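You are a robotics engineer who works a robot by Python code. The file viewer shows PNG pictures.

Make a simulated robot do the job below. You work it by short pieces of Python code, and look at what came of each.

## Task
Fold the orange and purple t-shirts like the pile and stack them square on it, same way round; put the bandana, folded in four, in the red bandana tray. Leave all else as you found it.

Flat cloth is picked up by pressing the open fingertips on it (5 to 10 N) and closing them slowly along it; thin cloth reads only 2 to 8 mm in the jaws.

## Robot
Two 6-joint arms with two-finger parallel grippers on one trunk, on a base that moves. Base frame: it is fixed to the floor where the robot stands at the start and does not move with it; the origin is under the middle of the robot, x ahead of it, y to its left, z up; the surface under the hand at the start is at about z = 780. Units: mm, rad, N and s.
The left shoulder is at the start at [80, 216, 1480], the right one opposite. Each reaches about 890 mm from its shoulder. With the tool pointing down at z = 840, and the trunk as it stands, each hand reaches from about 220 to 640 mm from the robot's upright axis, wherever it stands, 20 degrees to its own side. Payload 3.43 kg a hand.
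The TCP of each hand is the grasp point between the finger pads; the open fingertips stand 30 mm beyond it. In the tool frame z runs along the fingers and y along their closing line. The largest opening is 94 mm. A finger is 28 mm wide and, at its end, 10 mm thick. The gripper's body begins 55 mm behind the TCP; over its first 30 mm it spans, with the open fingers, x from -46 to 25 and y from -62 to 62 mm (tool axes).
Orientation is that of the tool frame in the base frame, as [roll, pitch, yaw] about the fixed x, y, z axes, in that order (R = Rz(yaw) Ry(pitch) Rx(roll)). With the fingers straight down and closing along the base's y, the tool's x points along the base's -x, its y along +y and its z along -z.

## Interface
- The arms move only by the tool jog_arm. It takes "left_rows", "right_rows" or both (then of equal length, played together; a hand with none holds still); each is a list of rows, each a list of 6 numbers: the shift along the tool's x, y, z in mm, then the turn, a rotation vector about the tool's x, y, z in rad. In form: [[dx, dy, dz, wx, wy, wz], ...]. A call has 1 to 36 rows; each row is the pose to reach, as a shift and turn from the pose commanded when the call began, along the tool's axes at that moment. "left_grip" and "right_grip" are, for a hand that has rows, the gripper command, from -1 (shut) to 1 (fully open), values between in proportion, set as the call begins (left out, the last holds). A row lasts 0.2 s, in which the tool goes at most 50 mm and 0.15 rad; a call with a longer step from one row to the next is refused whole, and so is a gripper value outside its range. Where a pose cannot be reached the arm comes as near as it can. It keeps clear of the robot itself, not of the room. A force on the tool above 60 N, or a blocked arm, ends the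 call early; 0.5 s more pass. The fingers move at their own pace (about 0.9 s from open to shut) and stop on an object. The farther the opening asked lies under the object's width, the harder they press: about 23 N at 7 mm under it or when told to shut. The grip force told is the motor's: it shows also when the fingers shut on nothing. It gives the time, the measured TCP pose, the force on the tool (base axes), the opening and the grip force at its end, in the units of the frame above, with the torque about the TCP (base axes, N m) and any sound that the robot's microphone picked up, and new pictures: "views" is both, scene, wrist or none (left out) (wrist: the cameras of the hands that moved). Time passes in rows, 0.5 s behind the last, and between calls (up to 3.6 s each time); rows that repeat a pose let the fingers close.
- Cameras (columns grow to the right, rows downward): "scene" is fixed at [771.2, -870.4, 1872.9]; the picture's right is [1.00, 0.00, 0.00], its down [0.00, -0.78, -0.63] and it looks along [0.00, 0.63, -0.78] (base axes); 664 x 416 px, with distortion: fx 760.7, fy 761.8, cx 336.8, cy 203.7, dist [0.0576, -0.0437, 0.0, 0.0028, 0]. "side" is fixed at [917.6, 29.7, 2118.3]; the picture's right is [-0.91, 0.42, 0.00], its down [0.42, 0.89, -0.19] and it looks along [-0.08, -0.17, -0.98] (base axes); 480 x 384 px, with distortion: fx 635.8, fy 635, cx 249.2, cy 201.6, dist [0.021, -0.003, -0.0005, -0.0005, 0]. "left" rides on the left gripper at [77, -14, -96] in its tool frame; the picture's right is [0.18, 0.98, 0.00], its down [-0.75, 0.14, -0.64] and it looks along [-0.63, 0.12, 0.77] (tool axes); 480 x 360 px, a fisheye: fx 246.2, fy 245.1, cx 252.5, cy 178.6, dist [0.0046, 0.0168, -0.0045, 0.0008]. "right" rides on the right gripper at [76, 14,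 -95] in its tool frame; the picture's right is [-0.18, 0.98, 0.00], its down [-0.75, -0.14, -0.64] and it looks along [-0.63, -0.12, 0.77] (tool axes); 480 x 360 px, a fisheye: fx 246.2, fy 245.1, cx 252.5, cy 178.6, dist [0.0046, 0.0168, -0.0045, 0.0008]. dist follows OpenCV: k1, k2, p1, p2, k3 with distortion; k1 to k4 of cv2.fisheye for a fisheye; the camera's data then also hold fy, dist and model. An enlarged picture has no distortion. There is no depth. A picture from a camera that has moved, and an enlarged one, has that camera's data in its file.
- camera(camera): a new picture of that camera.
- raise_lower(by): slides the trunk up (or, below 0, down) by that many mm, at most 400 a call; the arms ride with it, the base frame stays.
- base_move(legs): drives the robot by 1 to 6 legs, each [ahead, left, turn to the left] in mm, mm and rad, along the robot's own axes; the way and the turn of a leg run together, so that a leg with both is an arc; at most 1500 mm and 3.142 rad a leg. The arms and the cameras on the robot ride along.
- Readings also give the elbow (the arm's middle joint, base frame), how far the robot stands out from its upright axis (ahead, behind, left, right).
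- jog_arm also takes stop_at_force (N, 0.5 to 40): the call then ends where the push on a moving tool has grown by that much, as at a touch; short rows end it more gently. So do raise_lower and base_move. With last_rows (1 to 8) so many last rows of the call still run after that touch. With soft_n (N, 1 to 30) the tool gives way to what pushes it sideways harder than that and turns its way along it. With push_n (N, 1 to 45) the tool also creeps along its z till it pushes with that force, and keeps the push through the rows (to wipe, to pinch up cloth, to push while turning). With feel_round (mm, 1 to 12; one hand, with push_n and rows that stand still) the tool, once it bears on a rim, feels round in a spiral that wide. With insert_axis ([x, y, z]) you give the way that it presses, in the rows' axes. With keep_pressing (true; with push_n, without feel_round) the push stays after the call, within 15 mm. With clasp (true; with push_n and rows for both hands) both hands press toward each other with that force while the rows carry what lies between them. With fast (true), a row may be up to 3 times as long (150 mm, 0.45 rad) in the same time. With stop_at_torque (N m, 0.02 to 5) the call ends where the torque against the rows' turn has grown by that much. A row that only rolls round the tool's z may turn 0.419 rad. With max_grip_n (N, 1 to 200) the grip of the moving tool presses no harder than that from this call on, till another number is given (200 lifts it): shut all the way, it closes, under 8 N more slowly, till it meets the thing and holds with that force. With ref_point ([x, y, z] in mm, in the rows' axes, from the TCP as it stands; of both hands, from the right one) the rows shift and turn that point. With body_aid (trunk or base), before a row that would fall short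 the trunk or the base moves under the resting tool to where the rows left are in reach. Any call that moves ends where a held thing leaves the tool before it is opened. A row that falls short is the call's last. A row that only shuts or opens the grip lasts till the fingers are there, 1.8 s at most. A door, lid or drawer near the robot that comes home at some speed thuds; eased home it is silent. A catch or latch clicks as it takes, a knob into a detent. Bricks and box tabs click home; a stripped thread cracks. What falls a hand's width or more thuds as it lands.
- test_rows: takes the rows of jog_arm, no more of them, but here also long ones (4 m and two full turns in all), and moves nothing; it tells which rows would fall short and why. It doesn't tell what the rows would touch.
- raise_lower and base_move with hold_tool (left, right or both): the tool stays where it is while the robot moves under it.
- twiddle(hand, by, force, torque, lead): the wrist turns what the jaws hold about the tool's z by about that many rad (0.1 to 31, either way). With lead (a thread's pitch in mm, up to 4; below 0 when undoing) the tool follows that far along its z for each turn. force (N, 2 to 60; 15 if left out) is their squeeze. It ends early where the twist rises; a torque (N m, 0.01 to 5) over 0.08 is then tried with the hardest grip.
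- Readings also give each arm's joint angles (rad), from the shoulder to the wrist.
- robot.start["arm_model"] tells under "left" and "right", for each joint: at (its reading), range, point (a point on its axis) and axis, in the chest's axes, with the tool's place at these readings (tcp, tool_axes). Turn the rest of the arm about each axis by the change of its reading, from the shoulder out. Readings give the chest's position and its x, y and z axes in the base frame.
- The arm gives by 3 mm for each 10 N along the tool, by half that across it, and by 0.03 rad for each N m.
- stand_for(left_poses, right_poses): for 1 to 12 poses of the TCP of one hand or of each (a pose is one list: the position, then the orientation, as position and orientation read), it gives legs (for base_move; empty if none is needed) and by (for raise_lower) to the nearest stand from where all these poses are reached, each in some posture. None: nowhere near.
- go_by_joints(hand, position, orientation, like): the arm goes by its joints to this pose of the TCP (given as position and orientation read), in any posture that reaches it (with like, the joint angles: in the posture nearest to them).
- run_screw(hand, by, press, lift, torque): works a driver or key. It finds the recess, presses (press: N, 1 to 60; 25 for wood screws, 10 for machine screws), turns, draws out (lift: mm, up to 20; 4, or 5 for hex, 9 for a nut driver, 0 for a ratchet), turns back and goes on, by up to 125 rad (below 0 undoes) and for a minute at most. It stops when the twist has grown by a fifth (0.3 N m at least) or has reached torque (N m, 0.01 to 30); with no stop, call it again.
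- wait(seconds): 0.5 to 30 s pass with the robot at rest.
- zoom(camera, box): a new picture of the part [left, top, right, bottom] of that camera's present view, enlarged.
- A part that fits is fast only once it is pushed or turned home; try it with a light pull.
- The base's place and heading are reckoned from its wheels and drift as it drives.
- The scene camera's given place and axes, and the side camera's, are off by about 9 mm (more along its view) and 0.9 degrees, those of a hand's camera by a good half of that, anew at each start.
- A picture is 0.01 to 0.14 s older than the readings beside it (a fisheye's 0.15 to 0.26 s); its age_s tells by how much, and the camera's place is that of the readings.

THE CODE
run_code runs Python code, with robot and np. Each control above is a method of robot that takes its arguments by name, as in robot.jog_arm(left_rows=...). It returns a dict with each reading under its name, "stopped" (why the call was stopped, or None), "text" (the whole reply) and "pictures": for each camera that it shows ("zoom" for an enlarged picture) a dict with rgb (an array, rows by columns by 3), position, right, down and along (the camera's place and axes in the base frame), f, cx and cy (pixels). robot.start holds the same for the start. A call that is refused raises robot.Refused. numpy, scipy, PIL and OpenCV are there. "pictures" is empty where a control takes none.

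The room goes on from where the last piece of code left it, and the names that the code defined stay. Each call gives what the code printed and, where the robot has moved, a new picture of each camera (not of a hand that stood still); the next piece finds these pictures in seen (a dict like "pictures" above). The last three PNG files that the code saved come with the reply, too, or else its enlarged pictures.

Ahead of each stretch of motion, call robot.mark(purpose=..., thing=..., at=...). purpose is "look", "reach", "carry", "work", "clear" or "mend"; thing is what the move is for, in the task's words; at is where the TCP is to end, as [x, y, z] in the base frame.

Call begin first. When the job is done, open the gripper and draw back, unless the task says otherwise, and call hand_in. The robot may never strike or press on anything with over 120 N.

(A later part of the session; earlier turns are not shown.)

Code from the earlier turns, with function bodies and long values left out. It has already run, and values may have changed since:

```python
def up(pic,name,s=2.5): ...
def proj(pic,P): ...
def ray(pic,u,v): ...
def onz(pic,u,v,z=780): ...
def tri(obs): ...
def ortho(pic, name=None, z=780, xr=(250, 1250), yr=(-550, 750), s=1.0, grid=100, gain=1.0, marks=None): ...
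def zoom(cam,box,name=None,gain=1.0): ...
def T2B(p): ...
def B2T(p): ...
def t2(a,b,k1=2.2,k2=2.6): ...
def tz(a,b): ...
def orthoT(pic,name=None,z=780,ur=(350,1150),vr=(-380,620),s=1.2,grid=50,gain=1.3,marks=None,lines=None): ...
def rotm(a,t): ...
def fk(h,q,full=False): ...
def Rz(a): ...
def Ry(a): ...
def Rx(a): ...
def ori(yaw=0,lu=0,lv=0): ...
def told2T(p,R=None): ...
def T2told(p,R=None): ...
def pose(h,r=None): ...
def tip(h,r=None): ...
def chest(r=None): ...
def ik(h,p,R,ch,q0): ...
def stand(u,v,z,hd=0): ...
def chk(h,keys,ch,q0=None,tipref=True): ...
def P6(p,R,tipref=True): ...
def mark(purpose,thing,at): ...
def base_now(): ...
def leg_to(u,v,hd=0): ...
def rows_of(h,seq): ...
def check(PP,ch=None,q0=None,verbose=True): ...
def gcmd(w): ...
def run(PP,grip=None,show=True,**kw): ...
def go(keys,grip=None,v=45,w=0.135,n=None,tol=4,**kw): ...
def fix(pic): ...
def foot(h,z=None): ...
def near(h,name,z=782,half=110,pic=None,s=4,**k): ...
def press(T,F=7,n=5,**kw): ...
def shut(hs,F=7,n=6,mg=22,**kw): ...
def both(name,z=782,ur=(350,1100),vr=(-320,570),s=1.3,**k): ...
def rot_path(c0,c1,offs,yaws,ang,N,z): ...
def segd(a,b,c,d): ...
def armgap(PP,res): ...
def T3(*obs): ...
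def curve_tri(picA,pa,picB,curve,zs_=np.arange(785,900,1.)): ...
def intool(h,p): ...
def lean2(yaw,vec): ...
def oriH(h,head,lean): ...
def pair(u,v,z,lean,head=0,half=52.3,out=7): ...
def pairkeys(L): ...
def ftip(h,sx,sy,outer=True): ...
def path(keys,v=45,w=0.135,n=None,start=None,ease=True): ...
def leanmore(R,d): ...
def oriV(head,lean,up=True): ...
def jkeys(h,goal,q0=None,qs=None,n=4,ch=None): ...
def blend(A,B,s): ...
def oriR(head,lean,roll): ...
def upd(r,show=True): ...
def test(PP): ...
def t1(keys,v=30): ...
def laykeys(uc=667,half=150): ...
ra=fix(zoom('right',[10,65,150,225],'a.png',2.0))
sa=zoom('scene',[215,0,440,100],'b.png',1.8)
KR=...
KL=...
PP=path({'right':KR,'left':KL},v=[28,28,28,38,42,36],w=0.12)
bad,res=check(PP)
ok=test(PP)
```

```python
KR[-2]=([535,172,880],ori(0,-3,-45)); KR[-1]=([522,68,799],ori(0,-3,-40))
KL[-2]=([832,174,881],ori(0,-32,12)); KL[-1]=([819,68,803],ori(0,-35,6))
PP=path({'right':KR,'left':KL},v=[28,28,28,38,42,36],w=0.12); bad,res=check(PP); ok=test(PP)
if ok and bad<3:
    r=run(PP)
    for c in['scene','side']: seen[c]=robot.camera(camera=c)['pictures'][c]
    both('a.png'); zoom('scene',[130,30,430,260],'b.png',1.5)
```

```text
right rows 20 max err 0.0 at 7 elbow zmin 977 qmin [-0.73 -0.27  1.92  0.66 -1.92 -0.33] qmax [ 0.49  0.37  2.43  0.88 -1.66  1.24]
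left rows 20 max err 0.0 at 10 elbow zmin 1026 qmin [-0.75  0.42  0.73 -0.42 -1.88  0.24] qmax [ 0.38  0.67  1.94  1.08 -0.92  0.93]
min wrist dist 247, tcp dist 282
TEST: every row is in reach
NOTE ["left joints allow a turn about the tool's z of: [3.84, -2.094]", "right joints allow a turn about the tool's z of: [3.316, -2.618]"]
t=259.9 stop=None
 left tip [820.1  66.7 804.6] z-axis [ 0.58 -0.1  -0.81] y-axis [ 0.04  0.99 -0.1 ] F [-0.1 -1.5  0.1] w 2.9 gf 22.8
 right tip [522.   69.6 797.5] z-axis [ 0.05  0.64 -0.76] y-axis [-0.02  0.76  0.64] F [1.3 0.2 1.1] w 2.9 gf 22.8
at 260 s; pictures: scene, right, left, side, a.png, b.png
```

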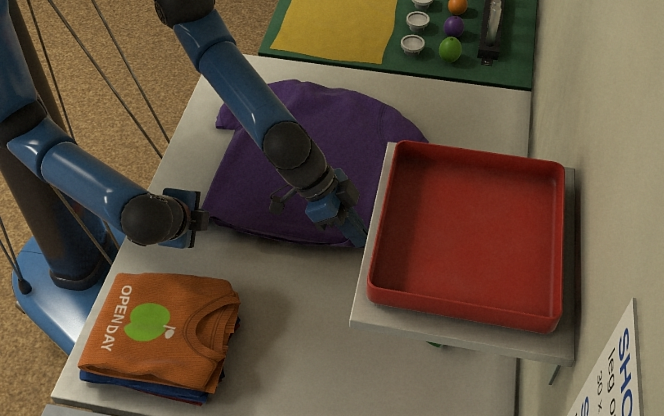

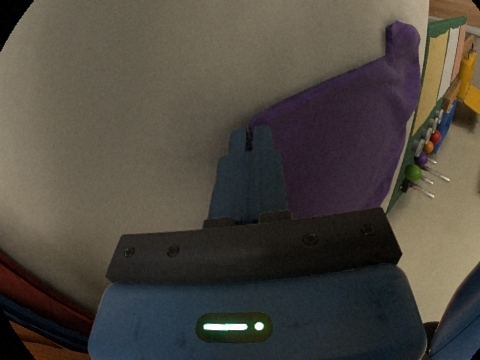

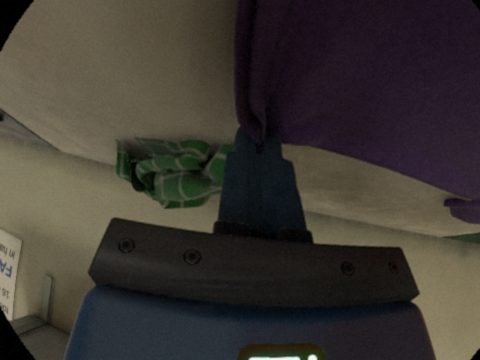

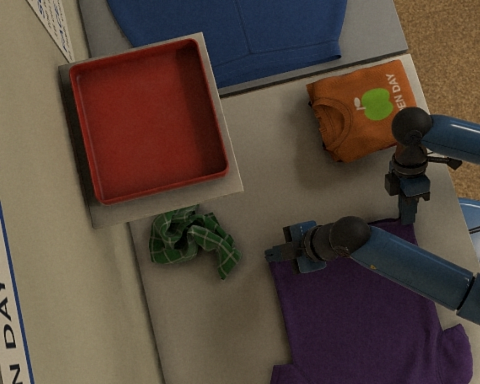

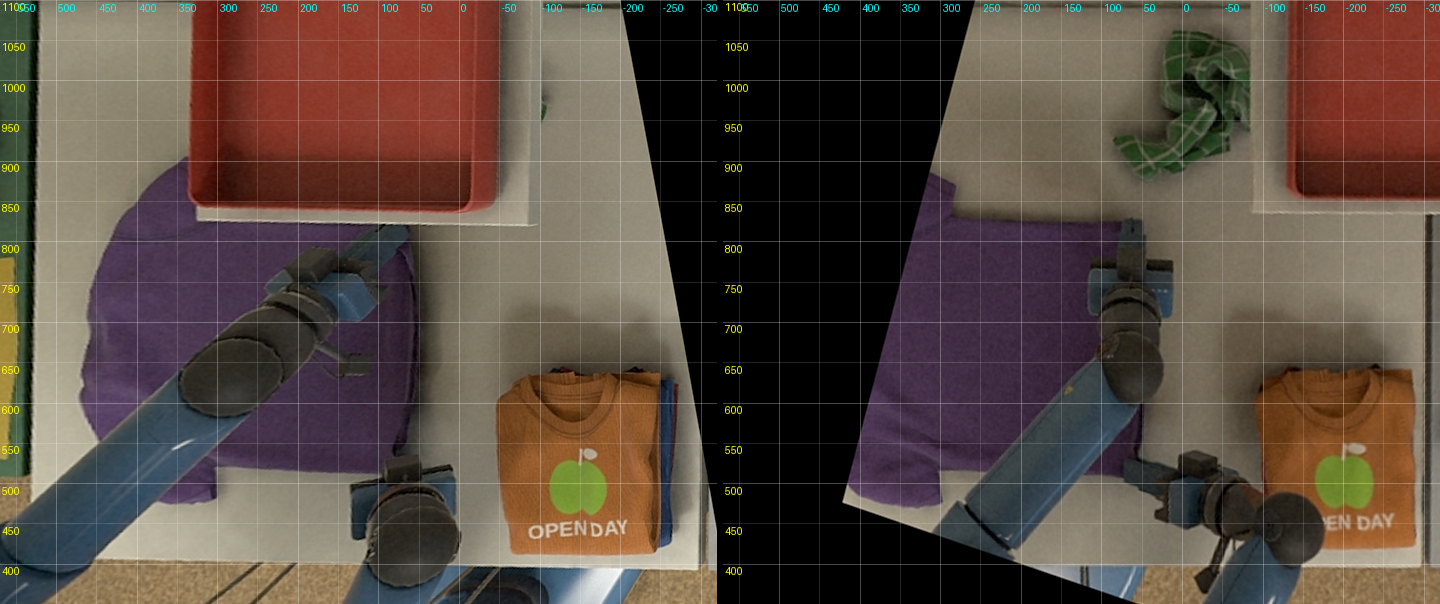

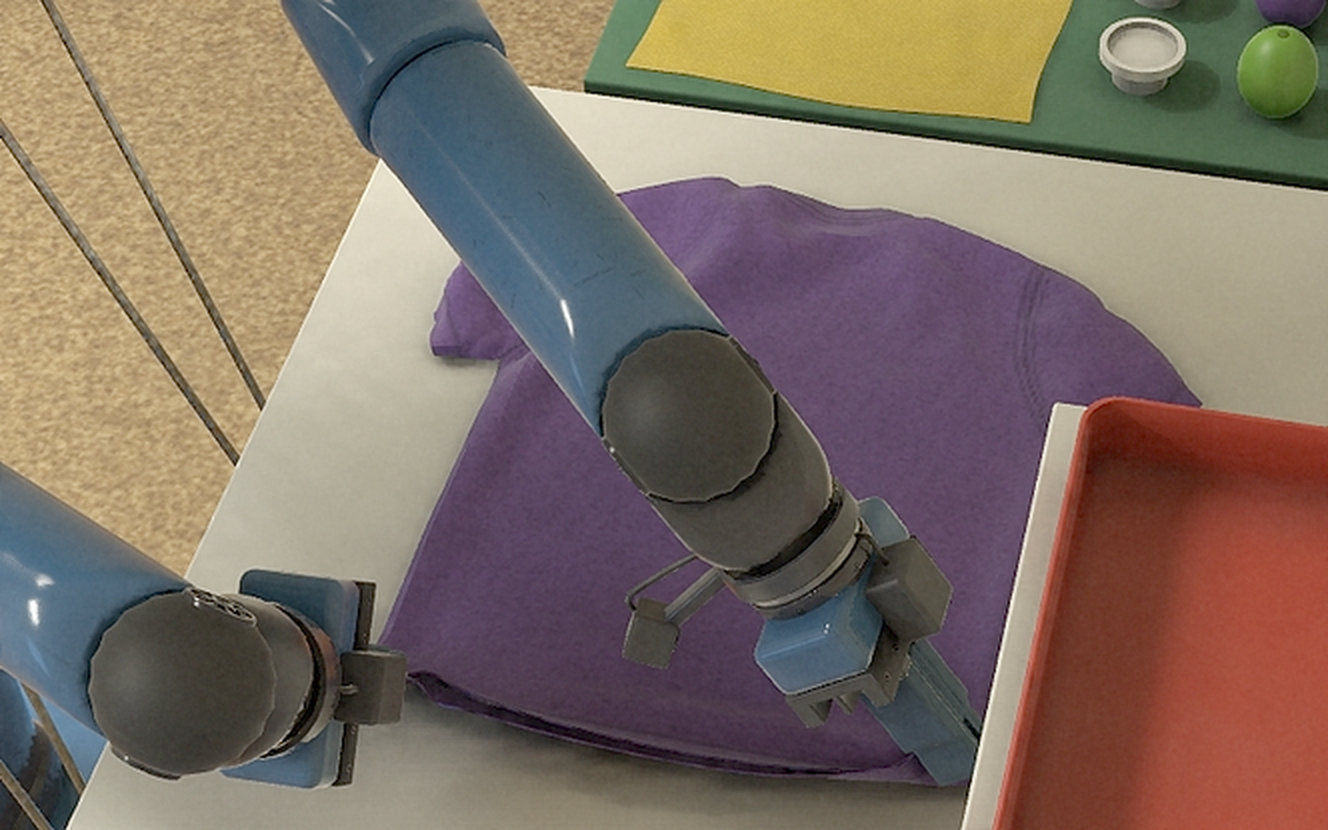

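```python
KL=[([815,60,822],ori(-3,-34,6)),([760,110,880],ori(-25,-26,6)),([590,285,885],ori(-70,-12,4)),([508,350,850],ori(-90,-5,3))]
PP=path({'left':KL},v=[10,40,45,40],w=0.135); PP['left']=[pose('left')]*2+PP['left']
PPc={'left':PP['left'],'right':[pose('right')]*len(PP['left'])}; bad,res=check(PPc); print(bad,armgap(PPc,res)); ok=test(PP)
if ok and bad<3:
    mark('reach','purple t-shirt',KL[-1][0])
    r=run(PP,grip={'left':36})
    for c in['scene','side','left']: seen[c]=robot.camera(camera=c)['pictures'][c]
    both('a.png',ur=(380,1000),vr=(-20,540),s=2.0); near('left','b.png',half=130,s=3.5,z=786); zoom('right',[330,0,460,130],'c.png',1.8)
```

```text
left rows 17 max err 0.0 at 14 elbow zmin 977 qmin [-0.76 -0.27  0.73 -0.42 -1.94 -1.07] qmax [-0.49  0.69  2.28  0.   -0.91  0.93]
right rows 17 max err 0.0 at 0 elbow zmin 981 qmin [ 0.49 -0.24  1.92  0.68 -1.91 -0.34] qmax [ 0.49 -0.24  1.92  0.68 -1.91 -0.34]
min wrist dist 243, tcp dist 229
3.261221381035244e-05 [221. 221. 221. 224. 234. 245. 250. 247. 245. 247. 256. 269. 286. 304.
 321. 337. 348.]
TEST: every row is in reach
NOTE ["left joints allow a turn about the tool's z of: [1.92, -4.014]"]
t=264.7 stop=None
 left tip [507.5 349.8 849.7] z-axis [ 0.09 -0.05 -0.99] y-axis [1.   0.   0.09] F [ 1.3 -0.6  0.3] w 35.6 gf 0.1
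 right tip [522.1  69.4 797.6] z-axis [ 0.05  0.65 -0.76] y-axis [-0.02  0.76  0.65] F [1.5 0.6 1. ] w 2.9 gf 22.9
at 265 s; pictures: scene, left, side, a.png, b.png, c.png
```

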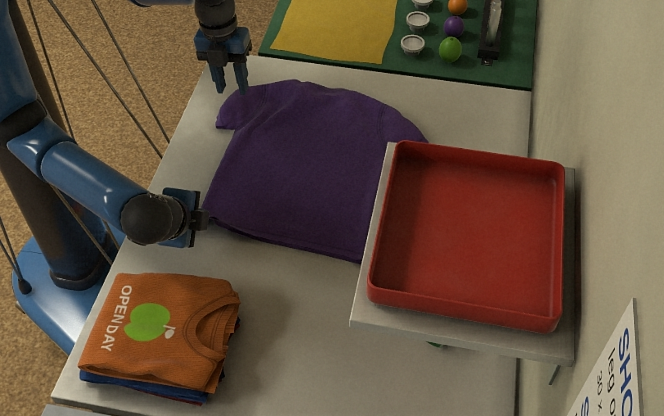

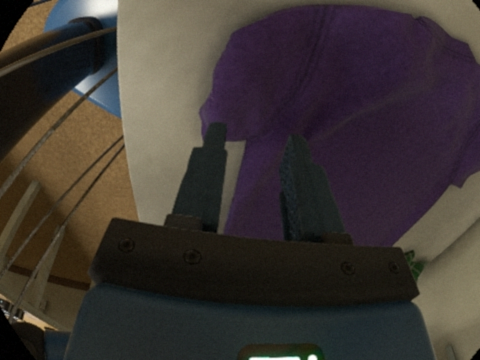

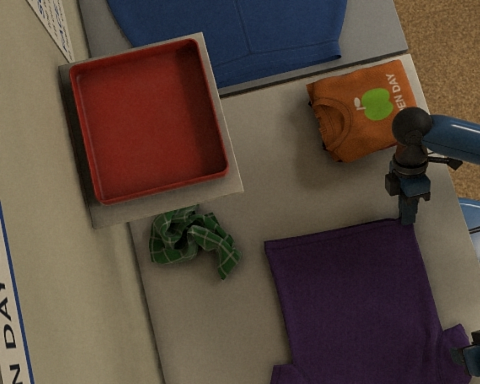

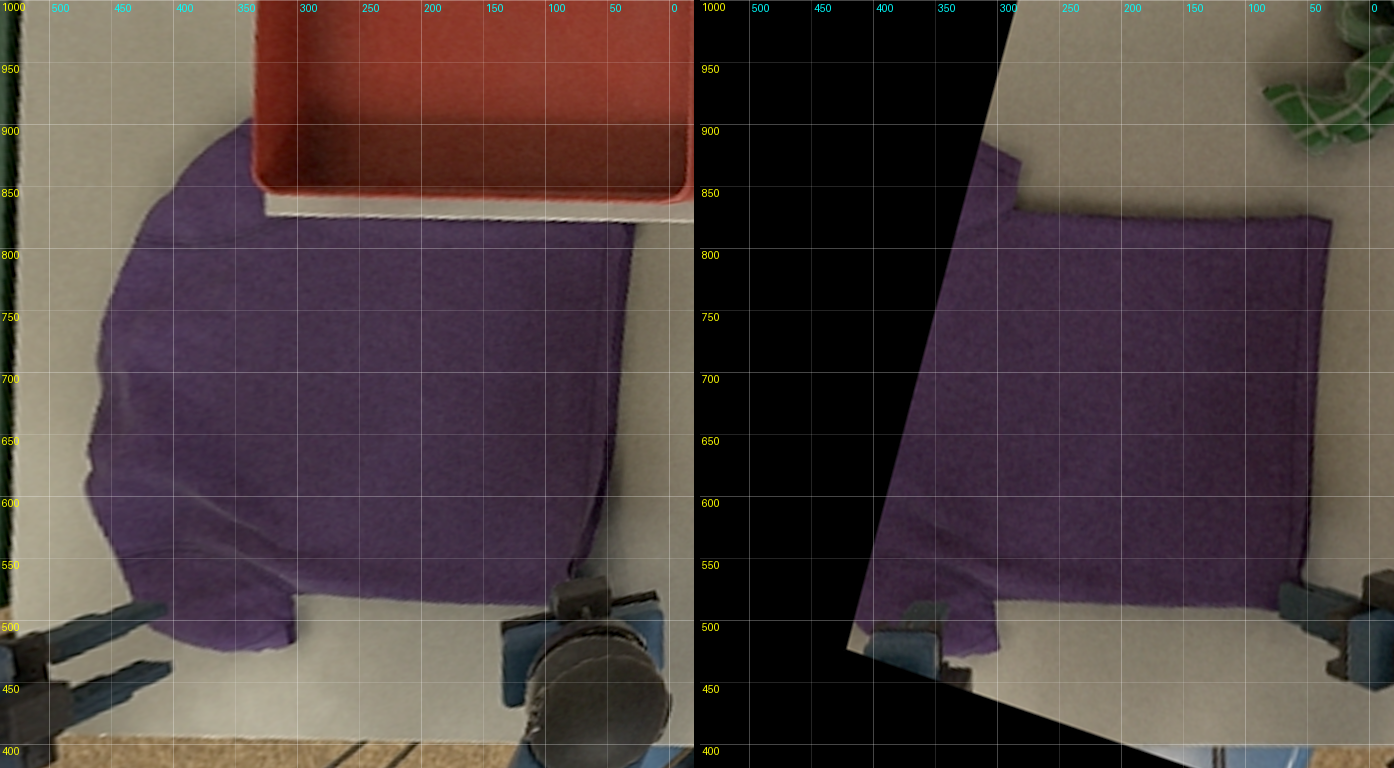

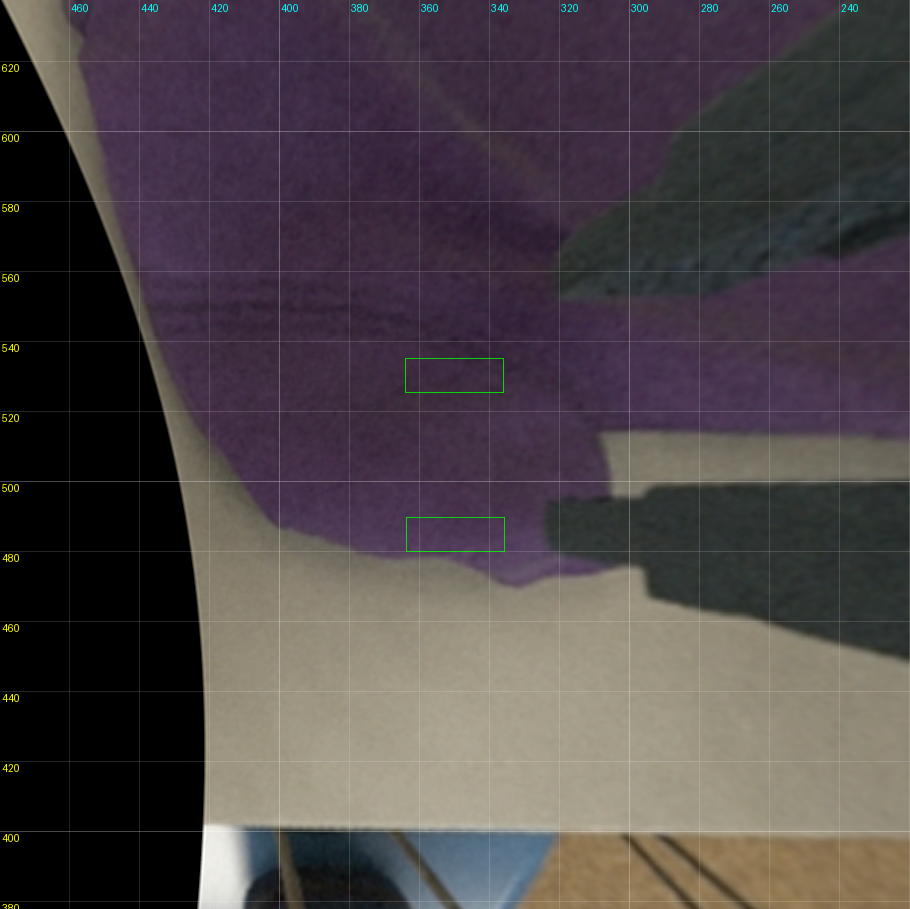

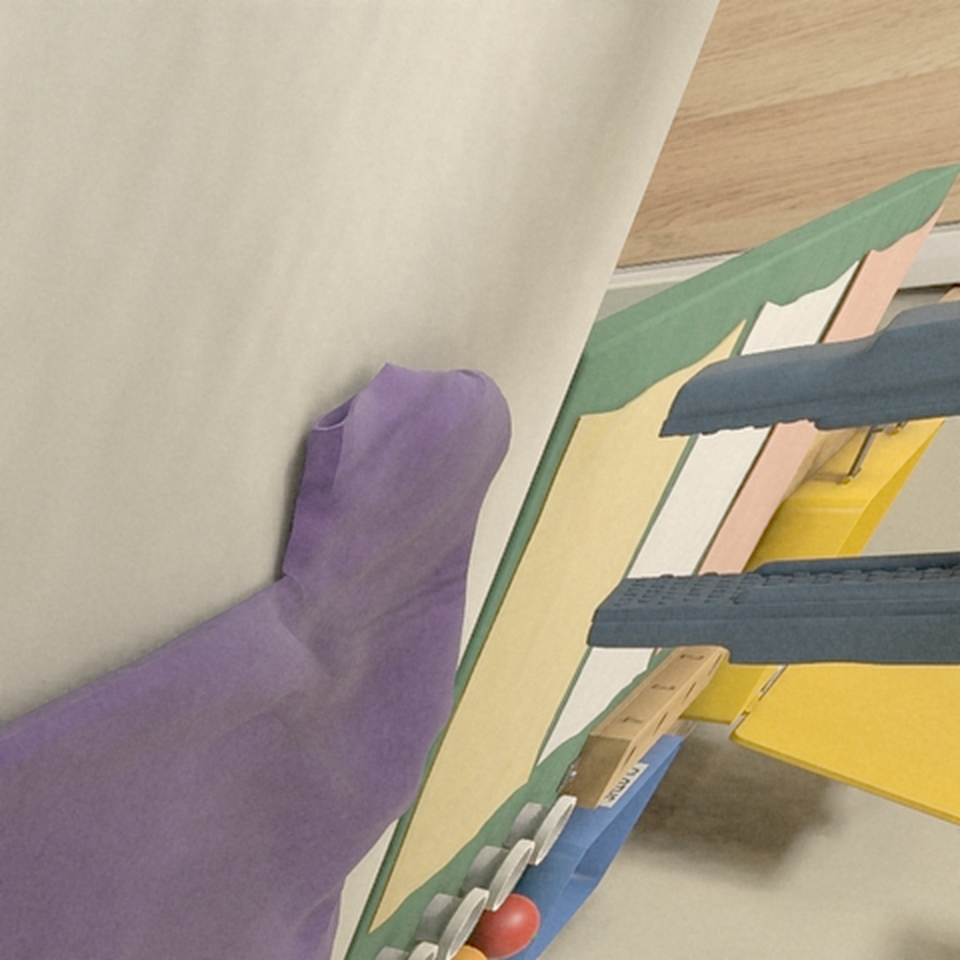

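```python
b=base_now()
for z in(1341,1420):
    ch=stand(b[0],b[1],z,b[2]); print(z)
    chk('left',[([500,358,784],ori(-90,0,3)),([570,358,850],ori(-90,10,3)),([645,358,797],ori(-90,22,3)),([720,358,793],ori(-90,0,3))],ch)
    chk('right',[([535,69,825],ori(0,-3,-44)@Rz(45)),([575,69,840],ori(0,-3,-50)@Rz(95)),([612,69,825],ori(0,-3,-50)@Rz(135)),([631,69,803],ori(0,0,-50)@Rz(165))],ch)
zoom('side',[250,200,480,384],'a.png',1.8); zoom('scene',[190,65,330,175],'b.png',1.8)
```

```text
1341
left [500. 360. 814.] err 0.0 [-0.44 -0.3   2.09  0.05 -1.77 -1.12] elb [213. 507. 984.] wr [ 500.  370. 1019.]
left [575. 360. 880.] err 27.5 [-0.3  -0.04  2.02  0.12 -2.01 -1.21] elb [297. 470. 978.] wr [ 590.  377. 1068.]
left [656. 360. 825.] err 13.3 [-0.22  0.31  1.38  0.16 -2.01 -1.29] elb [ 418.  444. 1007.] wr [ 729.  371. 1008.]
left [720. 360. 823.] err 0.0 [-0.23  0.28  1.48  0.05 -1.75 -1.33] elb [ 410.  445. 1004.] wr [ 720.  370. 1028.]
right [534.  48. 847.] err 0.0 [ 0.5  -0.19  1.93  0.76 -1.99  0.51] elb [245.  61. 978.] wr [524. -94. 994.]
right [574.  46. 859.] err 0.0 [ 0.48 -0.07  1.8   0.87 -2.    1.44] elb [283.  40. 977.] wr [ 564. -111.  991.]
right [611.  46. 844.] err 0.0 [ 0.44  0.02  1.66  0.86 -1.93  2.12] elb [313.  27. 980.] wr [ 601. -111.  976.]
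right [631.  46. 822.] err 0.0 [ 0.4   0.1   1.49  0.83 -1.9   2.62] elb [339.  17. 984.] wr [ 631. -111.  954.]
1420
left [500. 360. 814.] err 0.0 [-0.44 -0.29  1.84  0.05 -1.53 -1.13] elb [ 214.  506. 1063.] wr [ 500.  370. 1019.]
left [575. 360. 880.] err 0.0 [-0.3  -0.01  1.78  0.11 -1.91 -1.23] elb [ 307.  467. 1057.] wr [ 611.  370. 1081.]
left [656. 360. 825.] err 0.0 [-0.22  0.35  1.09  0.14 -1.8  -1.33] elb [ 431.  441. 1092.] wr [ 733.  370. 1015.]
left [720. 360. 823.] err 0.0 [-0.23  0.3   1.21  0.05 -1.5  -1.34] elb [ 414.  444. 1084.] wr [ 720.  370. 1028.]
right [534.  48. 847.] err 0.0 [ 0.5  -0.17  1.66  0.7  -1.81  0.34] elb [ 250.   58. 1057.] wr [524. -94. 994.]
right [574.  46. 859.] err 0.0 [ 0.48 -0.05  1.53  0.81 -1.84  1.24] elb [ 288.   37. 1056.] wr [ 564. -111.  991.]
right [611.  46. 844.] err 0.0 [ 0.44  0.05  1.37  0.81 -1.76  1.93] elb [ 323.   22. 1060.] wr [ 601. -111.  976.]
right [631.  46. 822.] err 0.0 [ 0.4   0.15  1.17  0.79 -1.71  2.42] elb [ 357.    9. 1068.] wr [ 631. -111.  954.]
at 265 s; pictures: a.png, b.png
```

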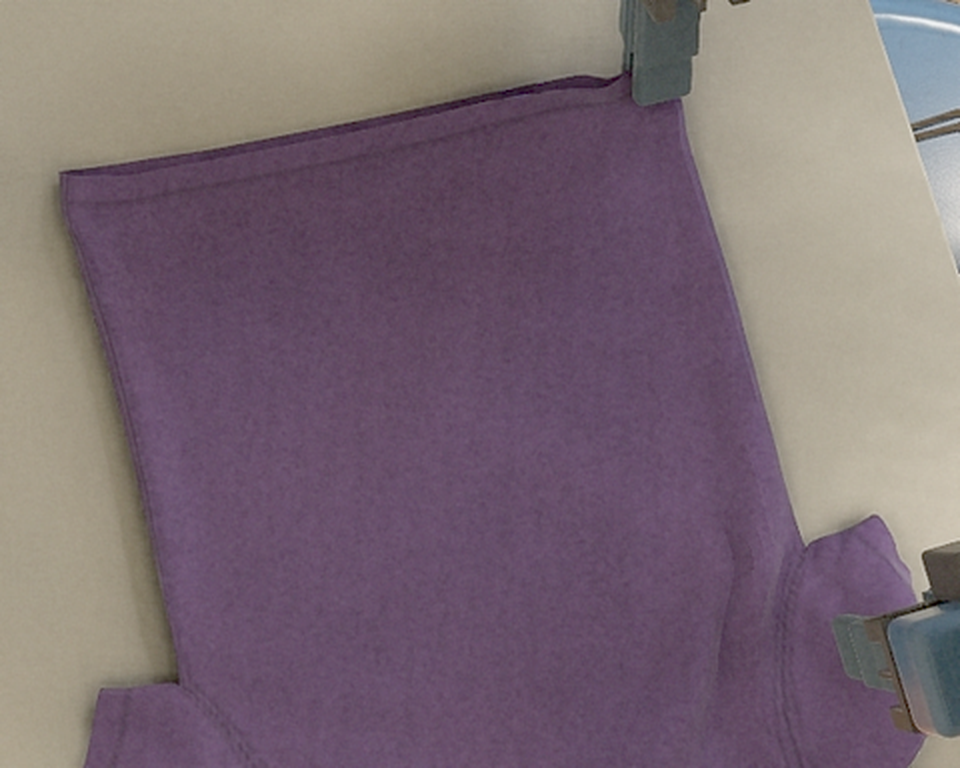

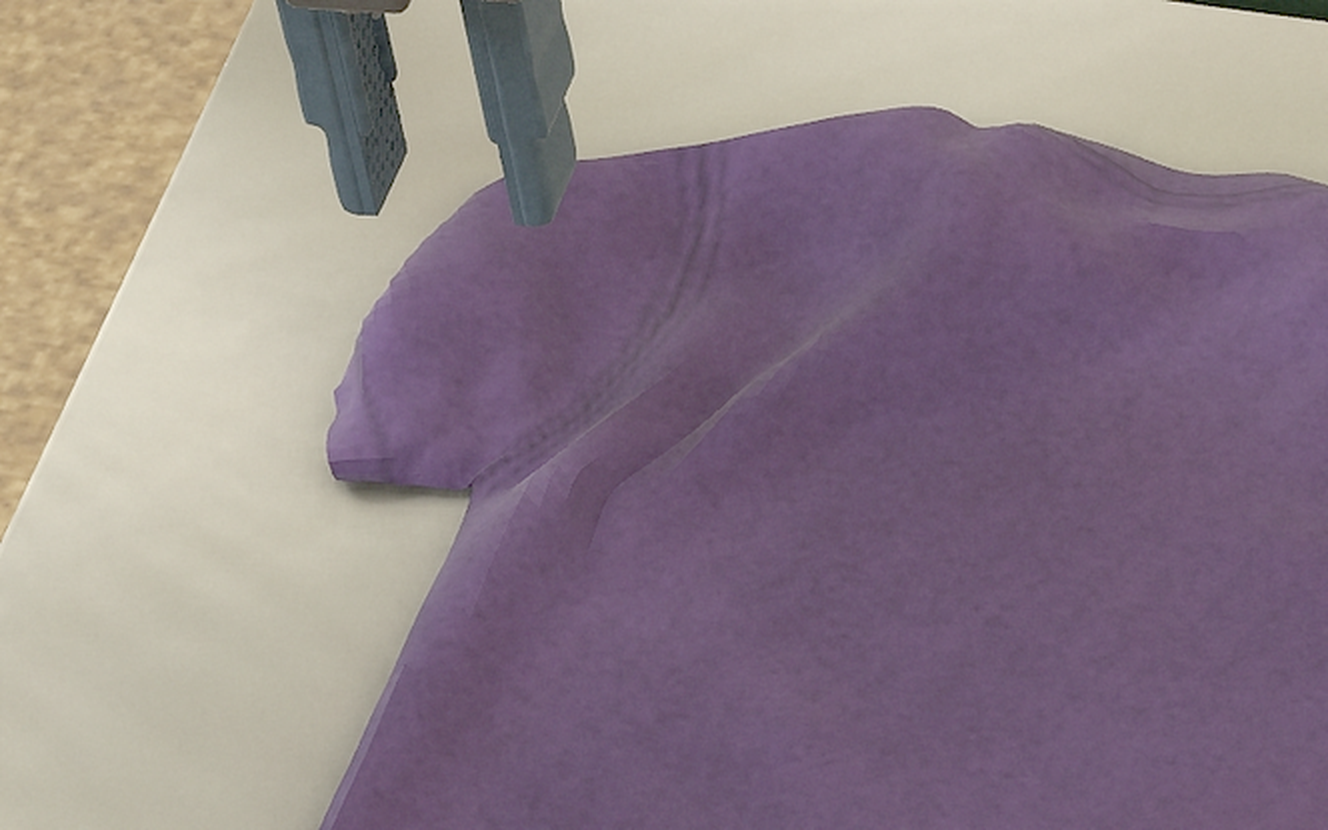

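```python
mark('reach','purple t-shirt',[502,358,786])
r=upd(robot.raise_lower(by=75,hold_tool='both'))
PP=path({'left':[([503,358,795],ori(-90,0,3))]},v=22); r=run(PP)
r=press({'left':[503,358,787]},F=7,n=4)
r=shut(['left'],F=7,n=6)
zoom('left',[170,40,340,200],'a.png',1.9); zoom('scene',[190,65,330,175],'b.png',1.8)
```

```text
t=266.4 stop=None
 left tip [507.6 349.4 849.5] z-axis [ 0.09 -0.05 -1.  ] y-axis [1.   0.01 0.09] F [1.1 0.6 2. ] w 35.6 gf 0.1
 right tip [522.6  69.5 796.9] z-axis [ 0.05  0.65 -0.76] y-axis [-0.02  0.76  0.65] F [ 1.4  0.3 -0.8] w 2.9 gf 22.6
NOTE ["left joints allow a turn about the tool's z of: [1.745, -4.014]"]
t=268.2 stop=None
 left tip [502.6 357.8 795.9] z-axis [-0.   -0.06 -1.  ] y-axis [ 1. -0. -0.] F [ 0.6 -1.1  1.2] w 35.6 gf 0.0
 right tip [522.5  69.5 797.2] z-axis [ 0.05  0.65 -0.76] y-axis [-0.02  0.76  0.65] F [ 1.3  0.  -0.7] w 2.9 gf 22.7
NOTE ["left joints allow a turn about the tool's z of: [1.745, -4.014]"]
t=269.5 stop=None
 left tip [503.  357.7 786.3] z-axis [ 0.   -0.06 -1.  ] y-axis [ 1. -0.  0.] F [-0.6 -0.4  1.4] w 35.6 gf 0.1
 right tip [522.5  69.5 797.2] z-axis [ 0.05  0.65 -0.76] y-axis [-0.02  0.76  0.65] F [ 1.2  0.1 -1. ] w 2.9 gf 22.8
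NOTE ["left joints allow a turn about the tool's z of: [1.745, -4.014]"]
t=275.8 stop=None
 left tip [503.7 357.5 784.4] z-axis [ 0.   -0.05 -1.  ] y-axis [ 1. -0.  0.] F [ 1.3 -0.5  6.4] w 8.6 gf 3.2
 right tip [522.3  69.5 797.3] z-axis [ 0.05  0.65 -0.76] y-axis [-0.02  0.76  0.65] F [ 1.4  0.3 -0.8] w 2.9 gf 22.9
at 276 s; pictures: scene, left, side, a.png, b.png
```

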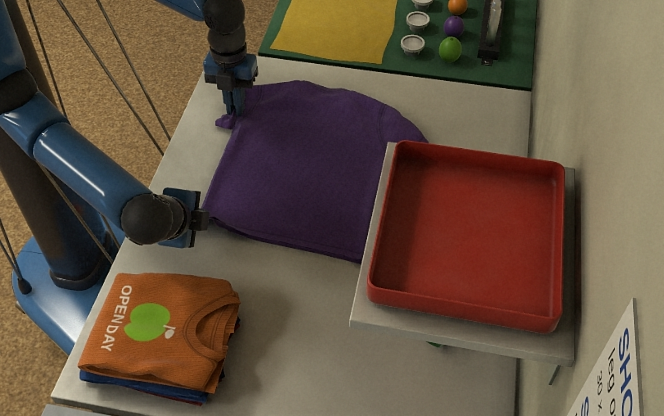

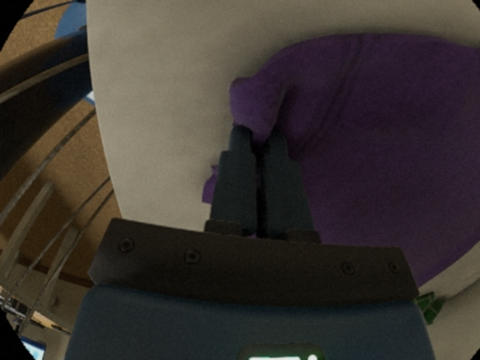

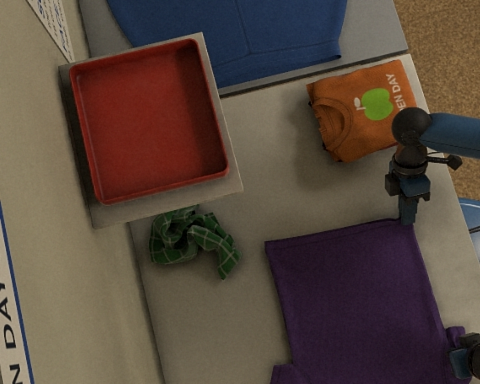

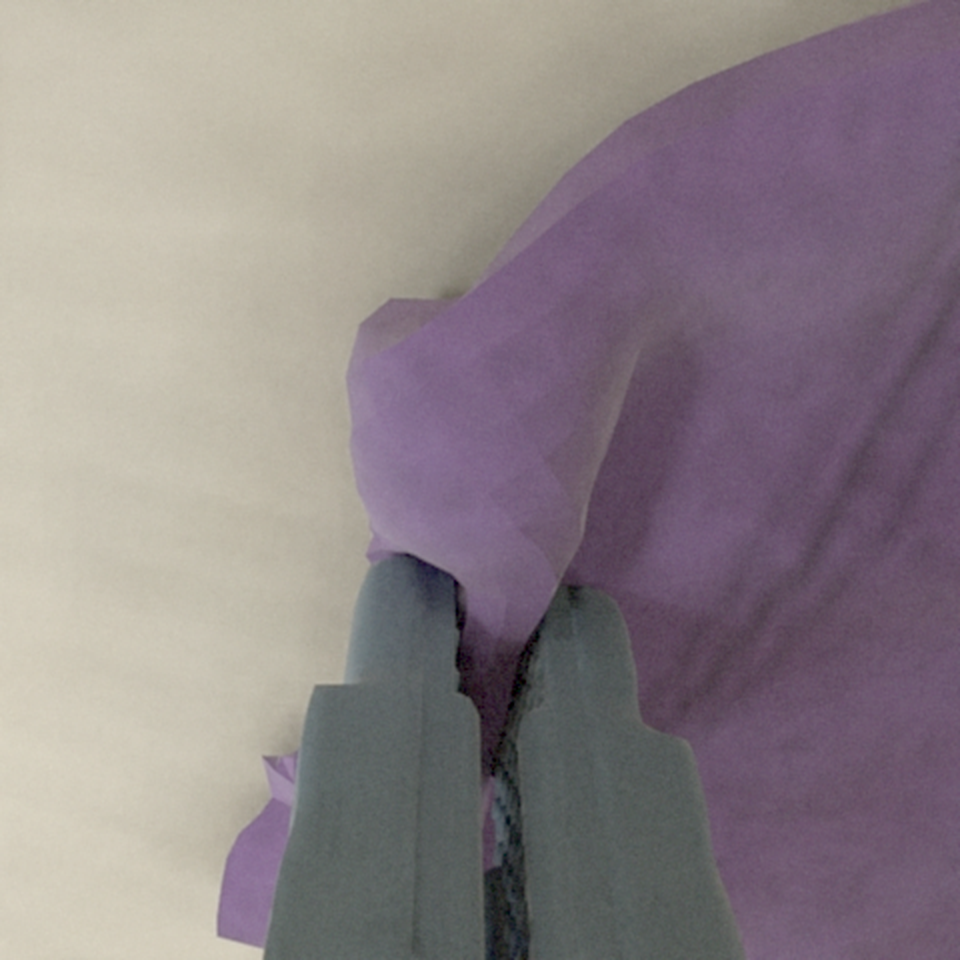

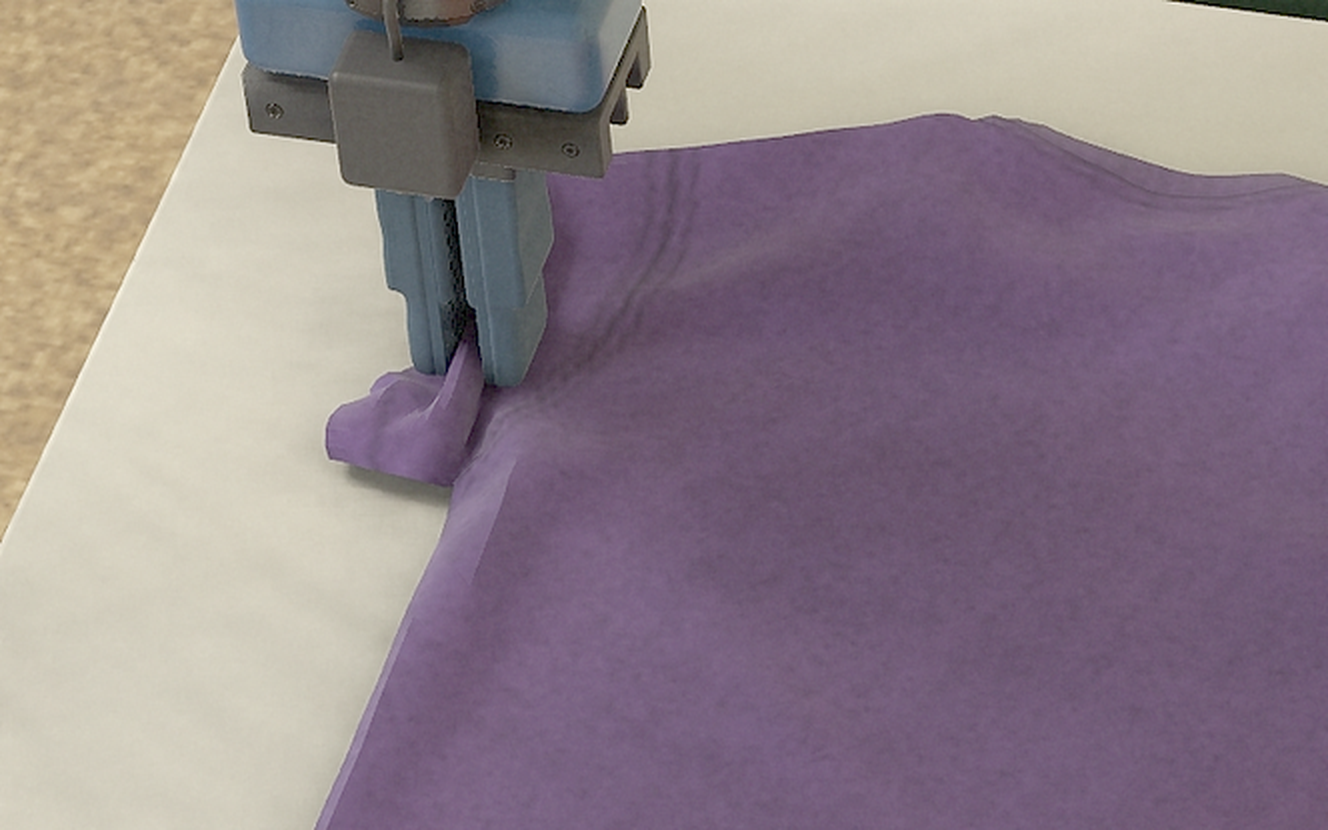

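```python
KL=[([514,358,814],ori(-90,3,3)),([546,358,842],ori(-90,8,3)),([592,358,850],ori(-90,14,3)),([634,358,828],ori(-90,20,3)),([656,358,800],ori(-90,22,3))]
KR=[([528,69,813],ori(0,-3,-43)@Rz(30)),([548,69,830],ori(0,-3,-48)@Rz(65)),([580,68,834],ori(0,-2,-50)@Rz(100)),([612,67,822],ori(0,0,-50)@Rz(138)),([630,67,802],ori(0,0,-50)@Rz(172))]
PP=path({'right':KR,'left':KL},v=26,w=0.143); bad,res=check(PP); ok=test(PP)
if ok and bad<3:
    mark('work','purple t-shirt',KL[-1][0])
    r=run(PP,grip={'left':0,'right':0},max_grip_n=200)
    for c in['scene','side','left']: seen[c]=robot.camera(camera=c)['pictures'][c]
    both('a.png',ur=(450,950),vr=(-20,540),s=2.0,z=786); zoom('scene',[200,60,430,270],'b.png',1.7); zoom('left',[120,0,400,220],'c.png',1.9)
```

```text
right rows 23 max err 0.0 at 16 elbow zmin 1050 qmin [ 0.41 -0.21  1.19  0.65 -1.85 -0.4 ] qmax [ 0.52  0.15  1.67  0.8  -1.73  2.55]
left rows 23 max err 0.0 at 11 elbow zmin 1050 qmin [-0.43 -0.28  1.06  0.05 -1.98 -1.34] qmax [-0.22  0.39  1.9   0.14 -1.57 -1.14]
min wrist dist 456, tcp dist 310
TEST: every row is in reach
NOTE ["left joints allow a turn about the tool's z of: [1.571, -4.363]", "right joints allow a turn about the tool's z of: [0.349, -5.411]"]
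t=280.8 stop=None
 left tip [655.8 358.  797.8] z-axis [-0.37 -0.06 -0.93] y-axis [ 0.93 -0.01 -0.37] F [-1.5  0.8  2.2] w 4.0 gf 18.5
 right tip [630.   67.4 802.3] z-axis [-0.    0.77 -0.64] y-axis [ 0.14 -0.63 -0.76] F [ 1.5 -1.1 -1.1] w 2.9 gf 23.5
at 281 s; pictures: scene, right, left, side, a.png, b.png, c.png
```

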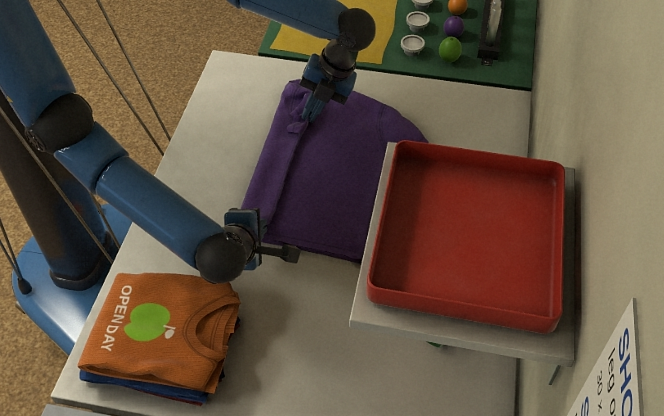

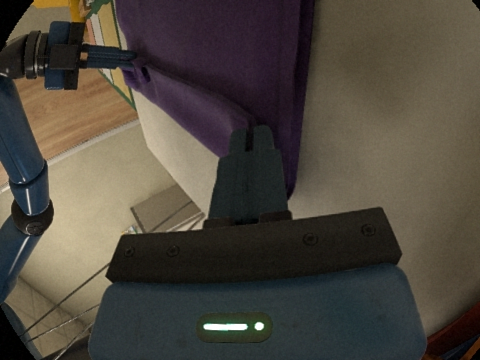

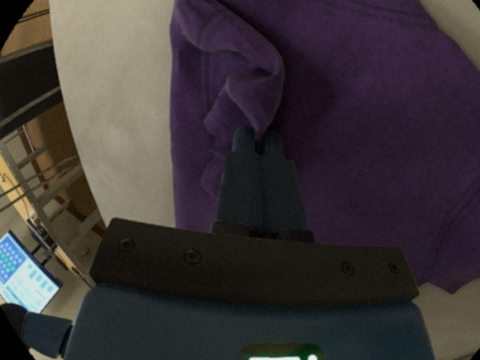

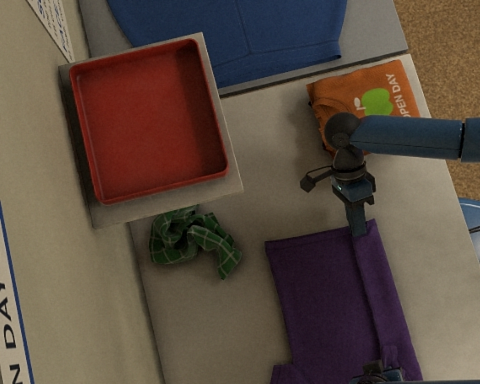

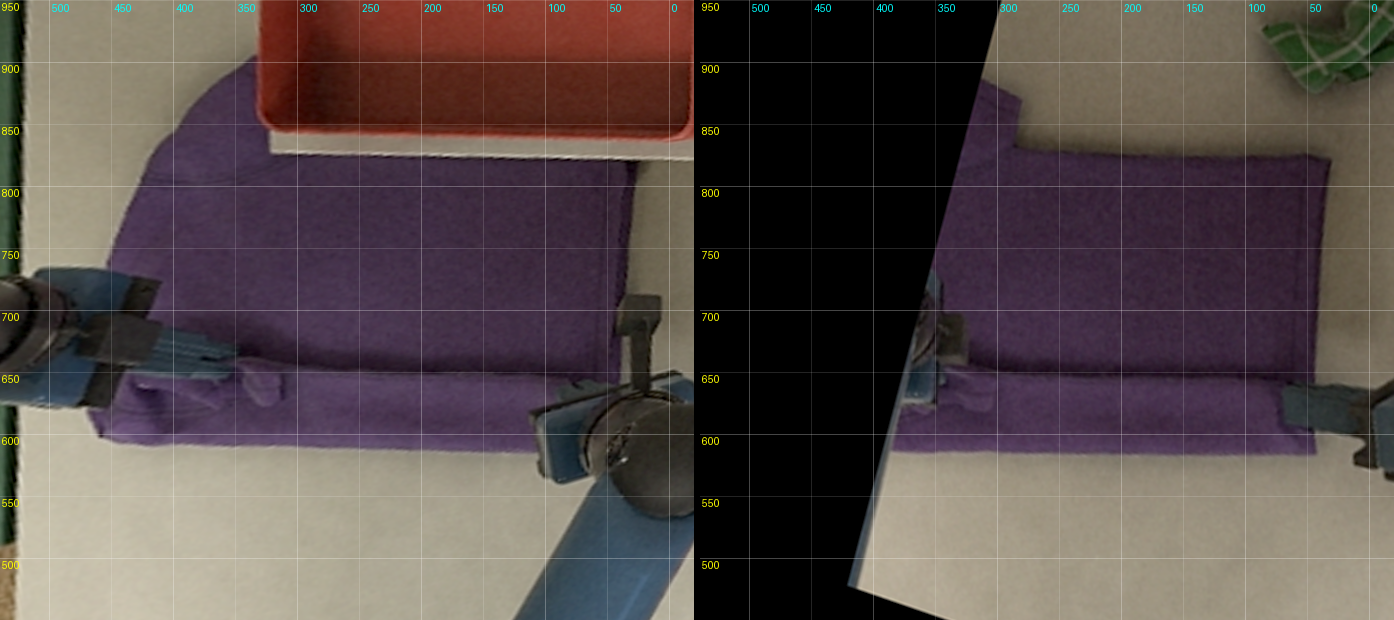

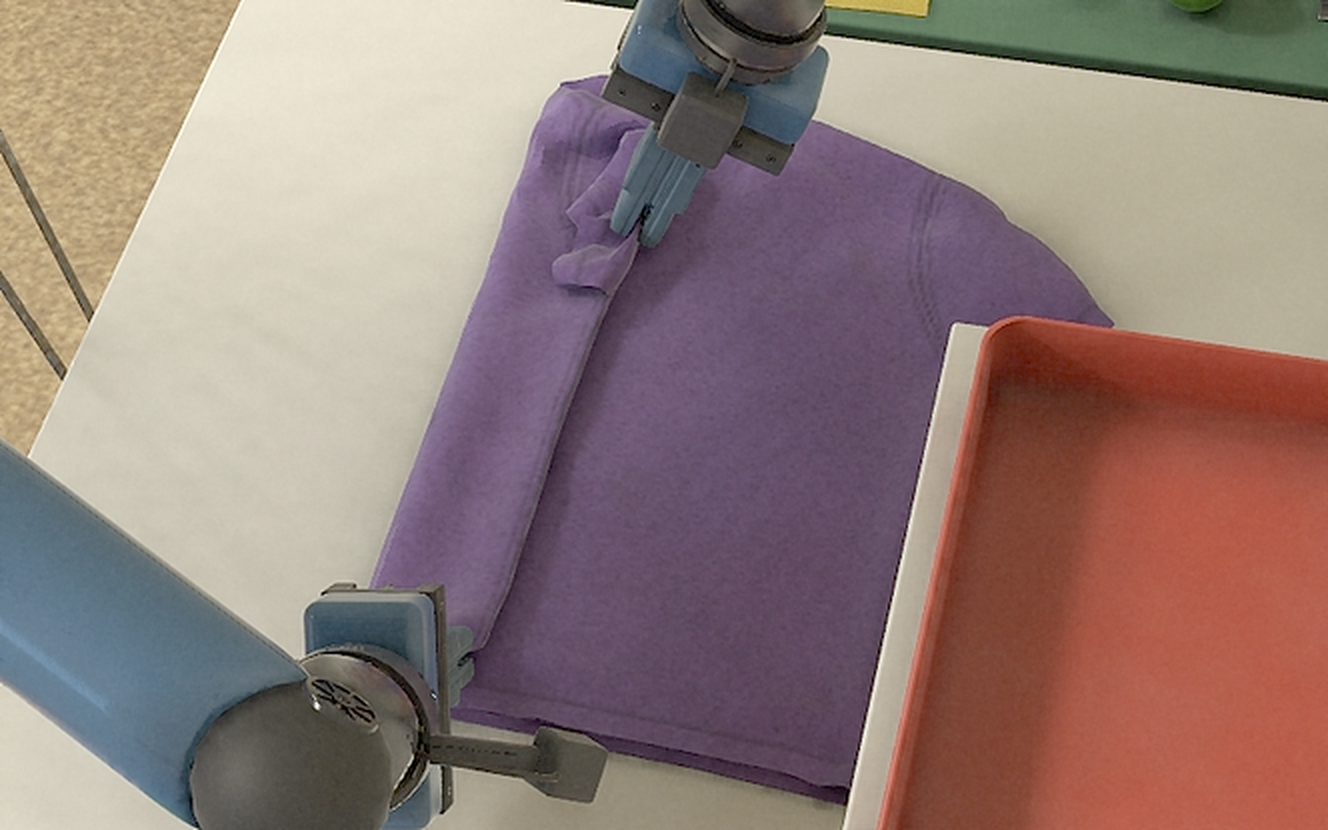

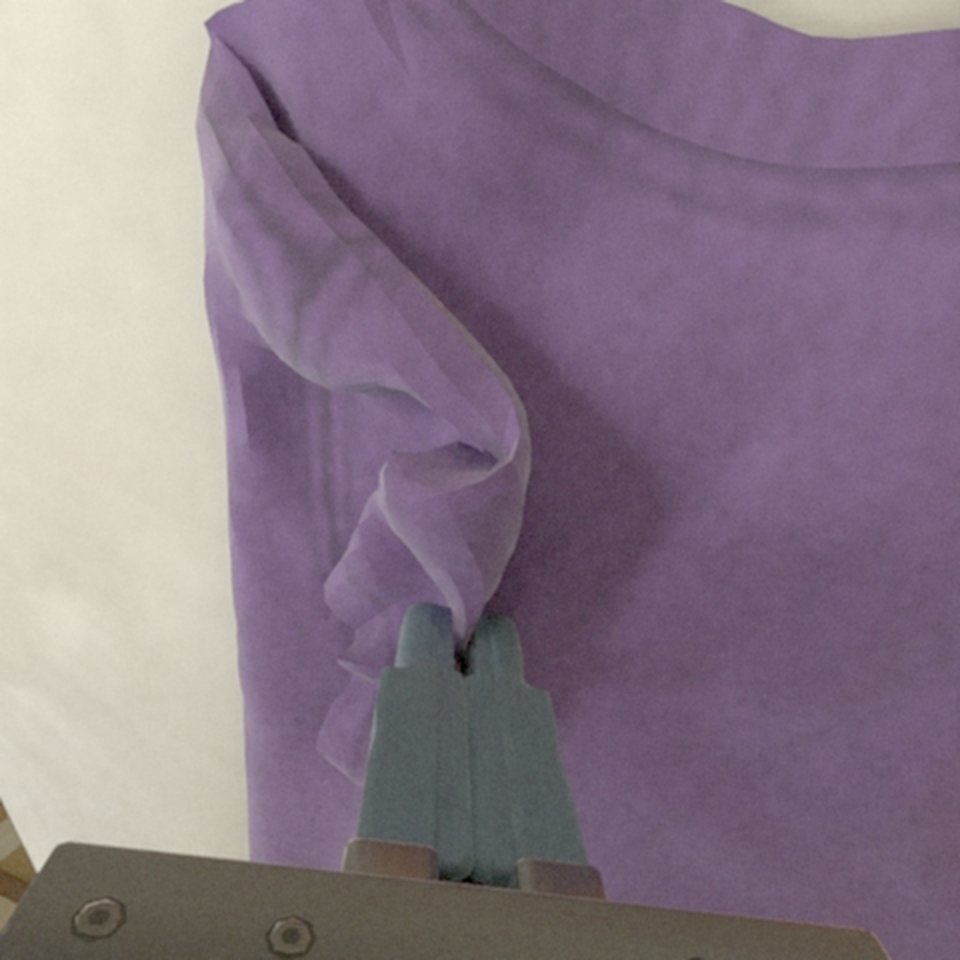

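```python
KL=[([664,358,799],ori(-90,18,3)),([700,358,793],ori(-90,6,3)),([745,356,792],ori(-90,-4,3)),([772,352,815],ori(-90,-8,3))]
PP=path({'left':KL},v=[8,18,20,24],w=0.12); PP['left']=[pose('left')]+PP['left']; bad,res=check(PP); ok=test(PP)
if ok and bad<3:
    mark('work','purple t-shirt',KL[-1][0])
    r=run(PP,grip={'left':28},max_grip_n=200)
    for c in['scene','side','left']: seen[c]=robot.camera(camera=c)['pictures'][c]
    zoom('scene',[250,60,430,200],'b.png',1.7); zoom('left',[0,0,400,260],'c.png',1.9)
```

```text
left rows 8 max err 0.0 at 2 elbow zmin 1081 qmin [-0.23  0.31  1.06  0.02 -1.81 -1.34] qmax [-0.22  0.38  1.21  0.14 -1.41 -1.33]
TEST: every row is in reach
NOTE ["left joints allow a turn about the tool's z of: [1.571, -4.189]"]
t=283.3 stop=None
 left tip [772.3 351.6 813.4] z-axis [ 0.14 -0.05 -0.99] y-axis [ 0.99 -0.    0.14] F [ 1.6 -2.2  1.1] w 27.7 gf 0.0
 right tip [630.1  67.4 802. ] z-axis [-0.    0.77 -0.64] y-axis [ 0.14 -0.63 -0.76] F [ 2.  -1.  -0.1] w 2.9 gf 22.8
at 283 s; pictures: scene, left, side, b.png, c.png
```

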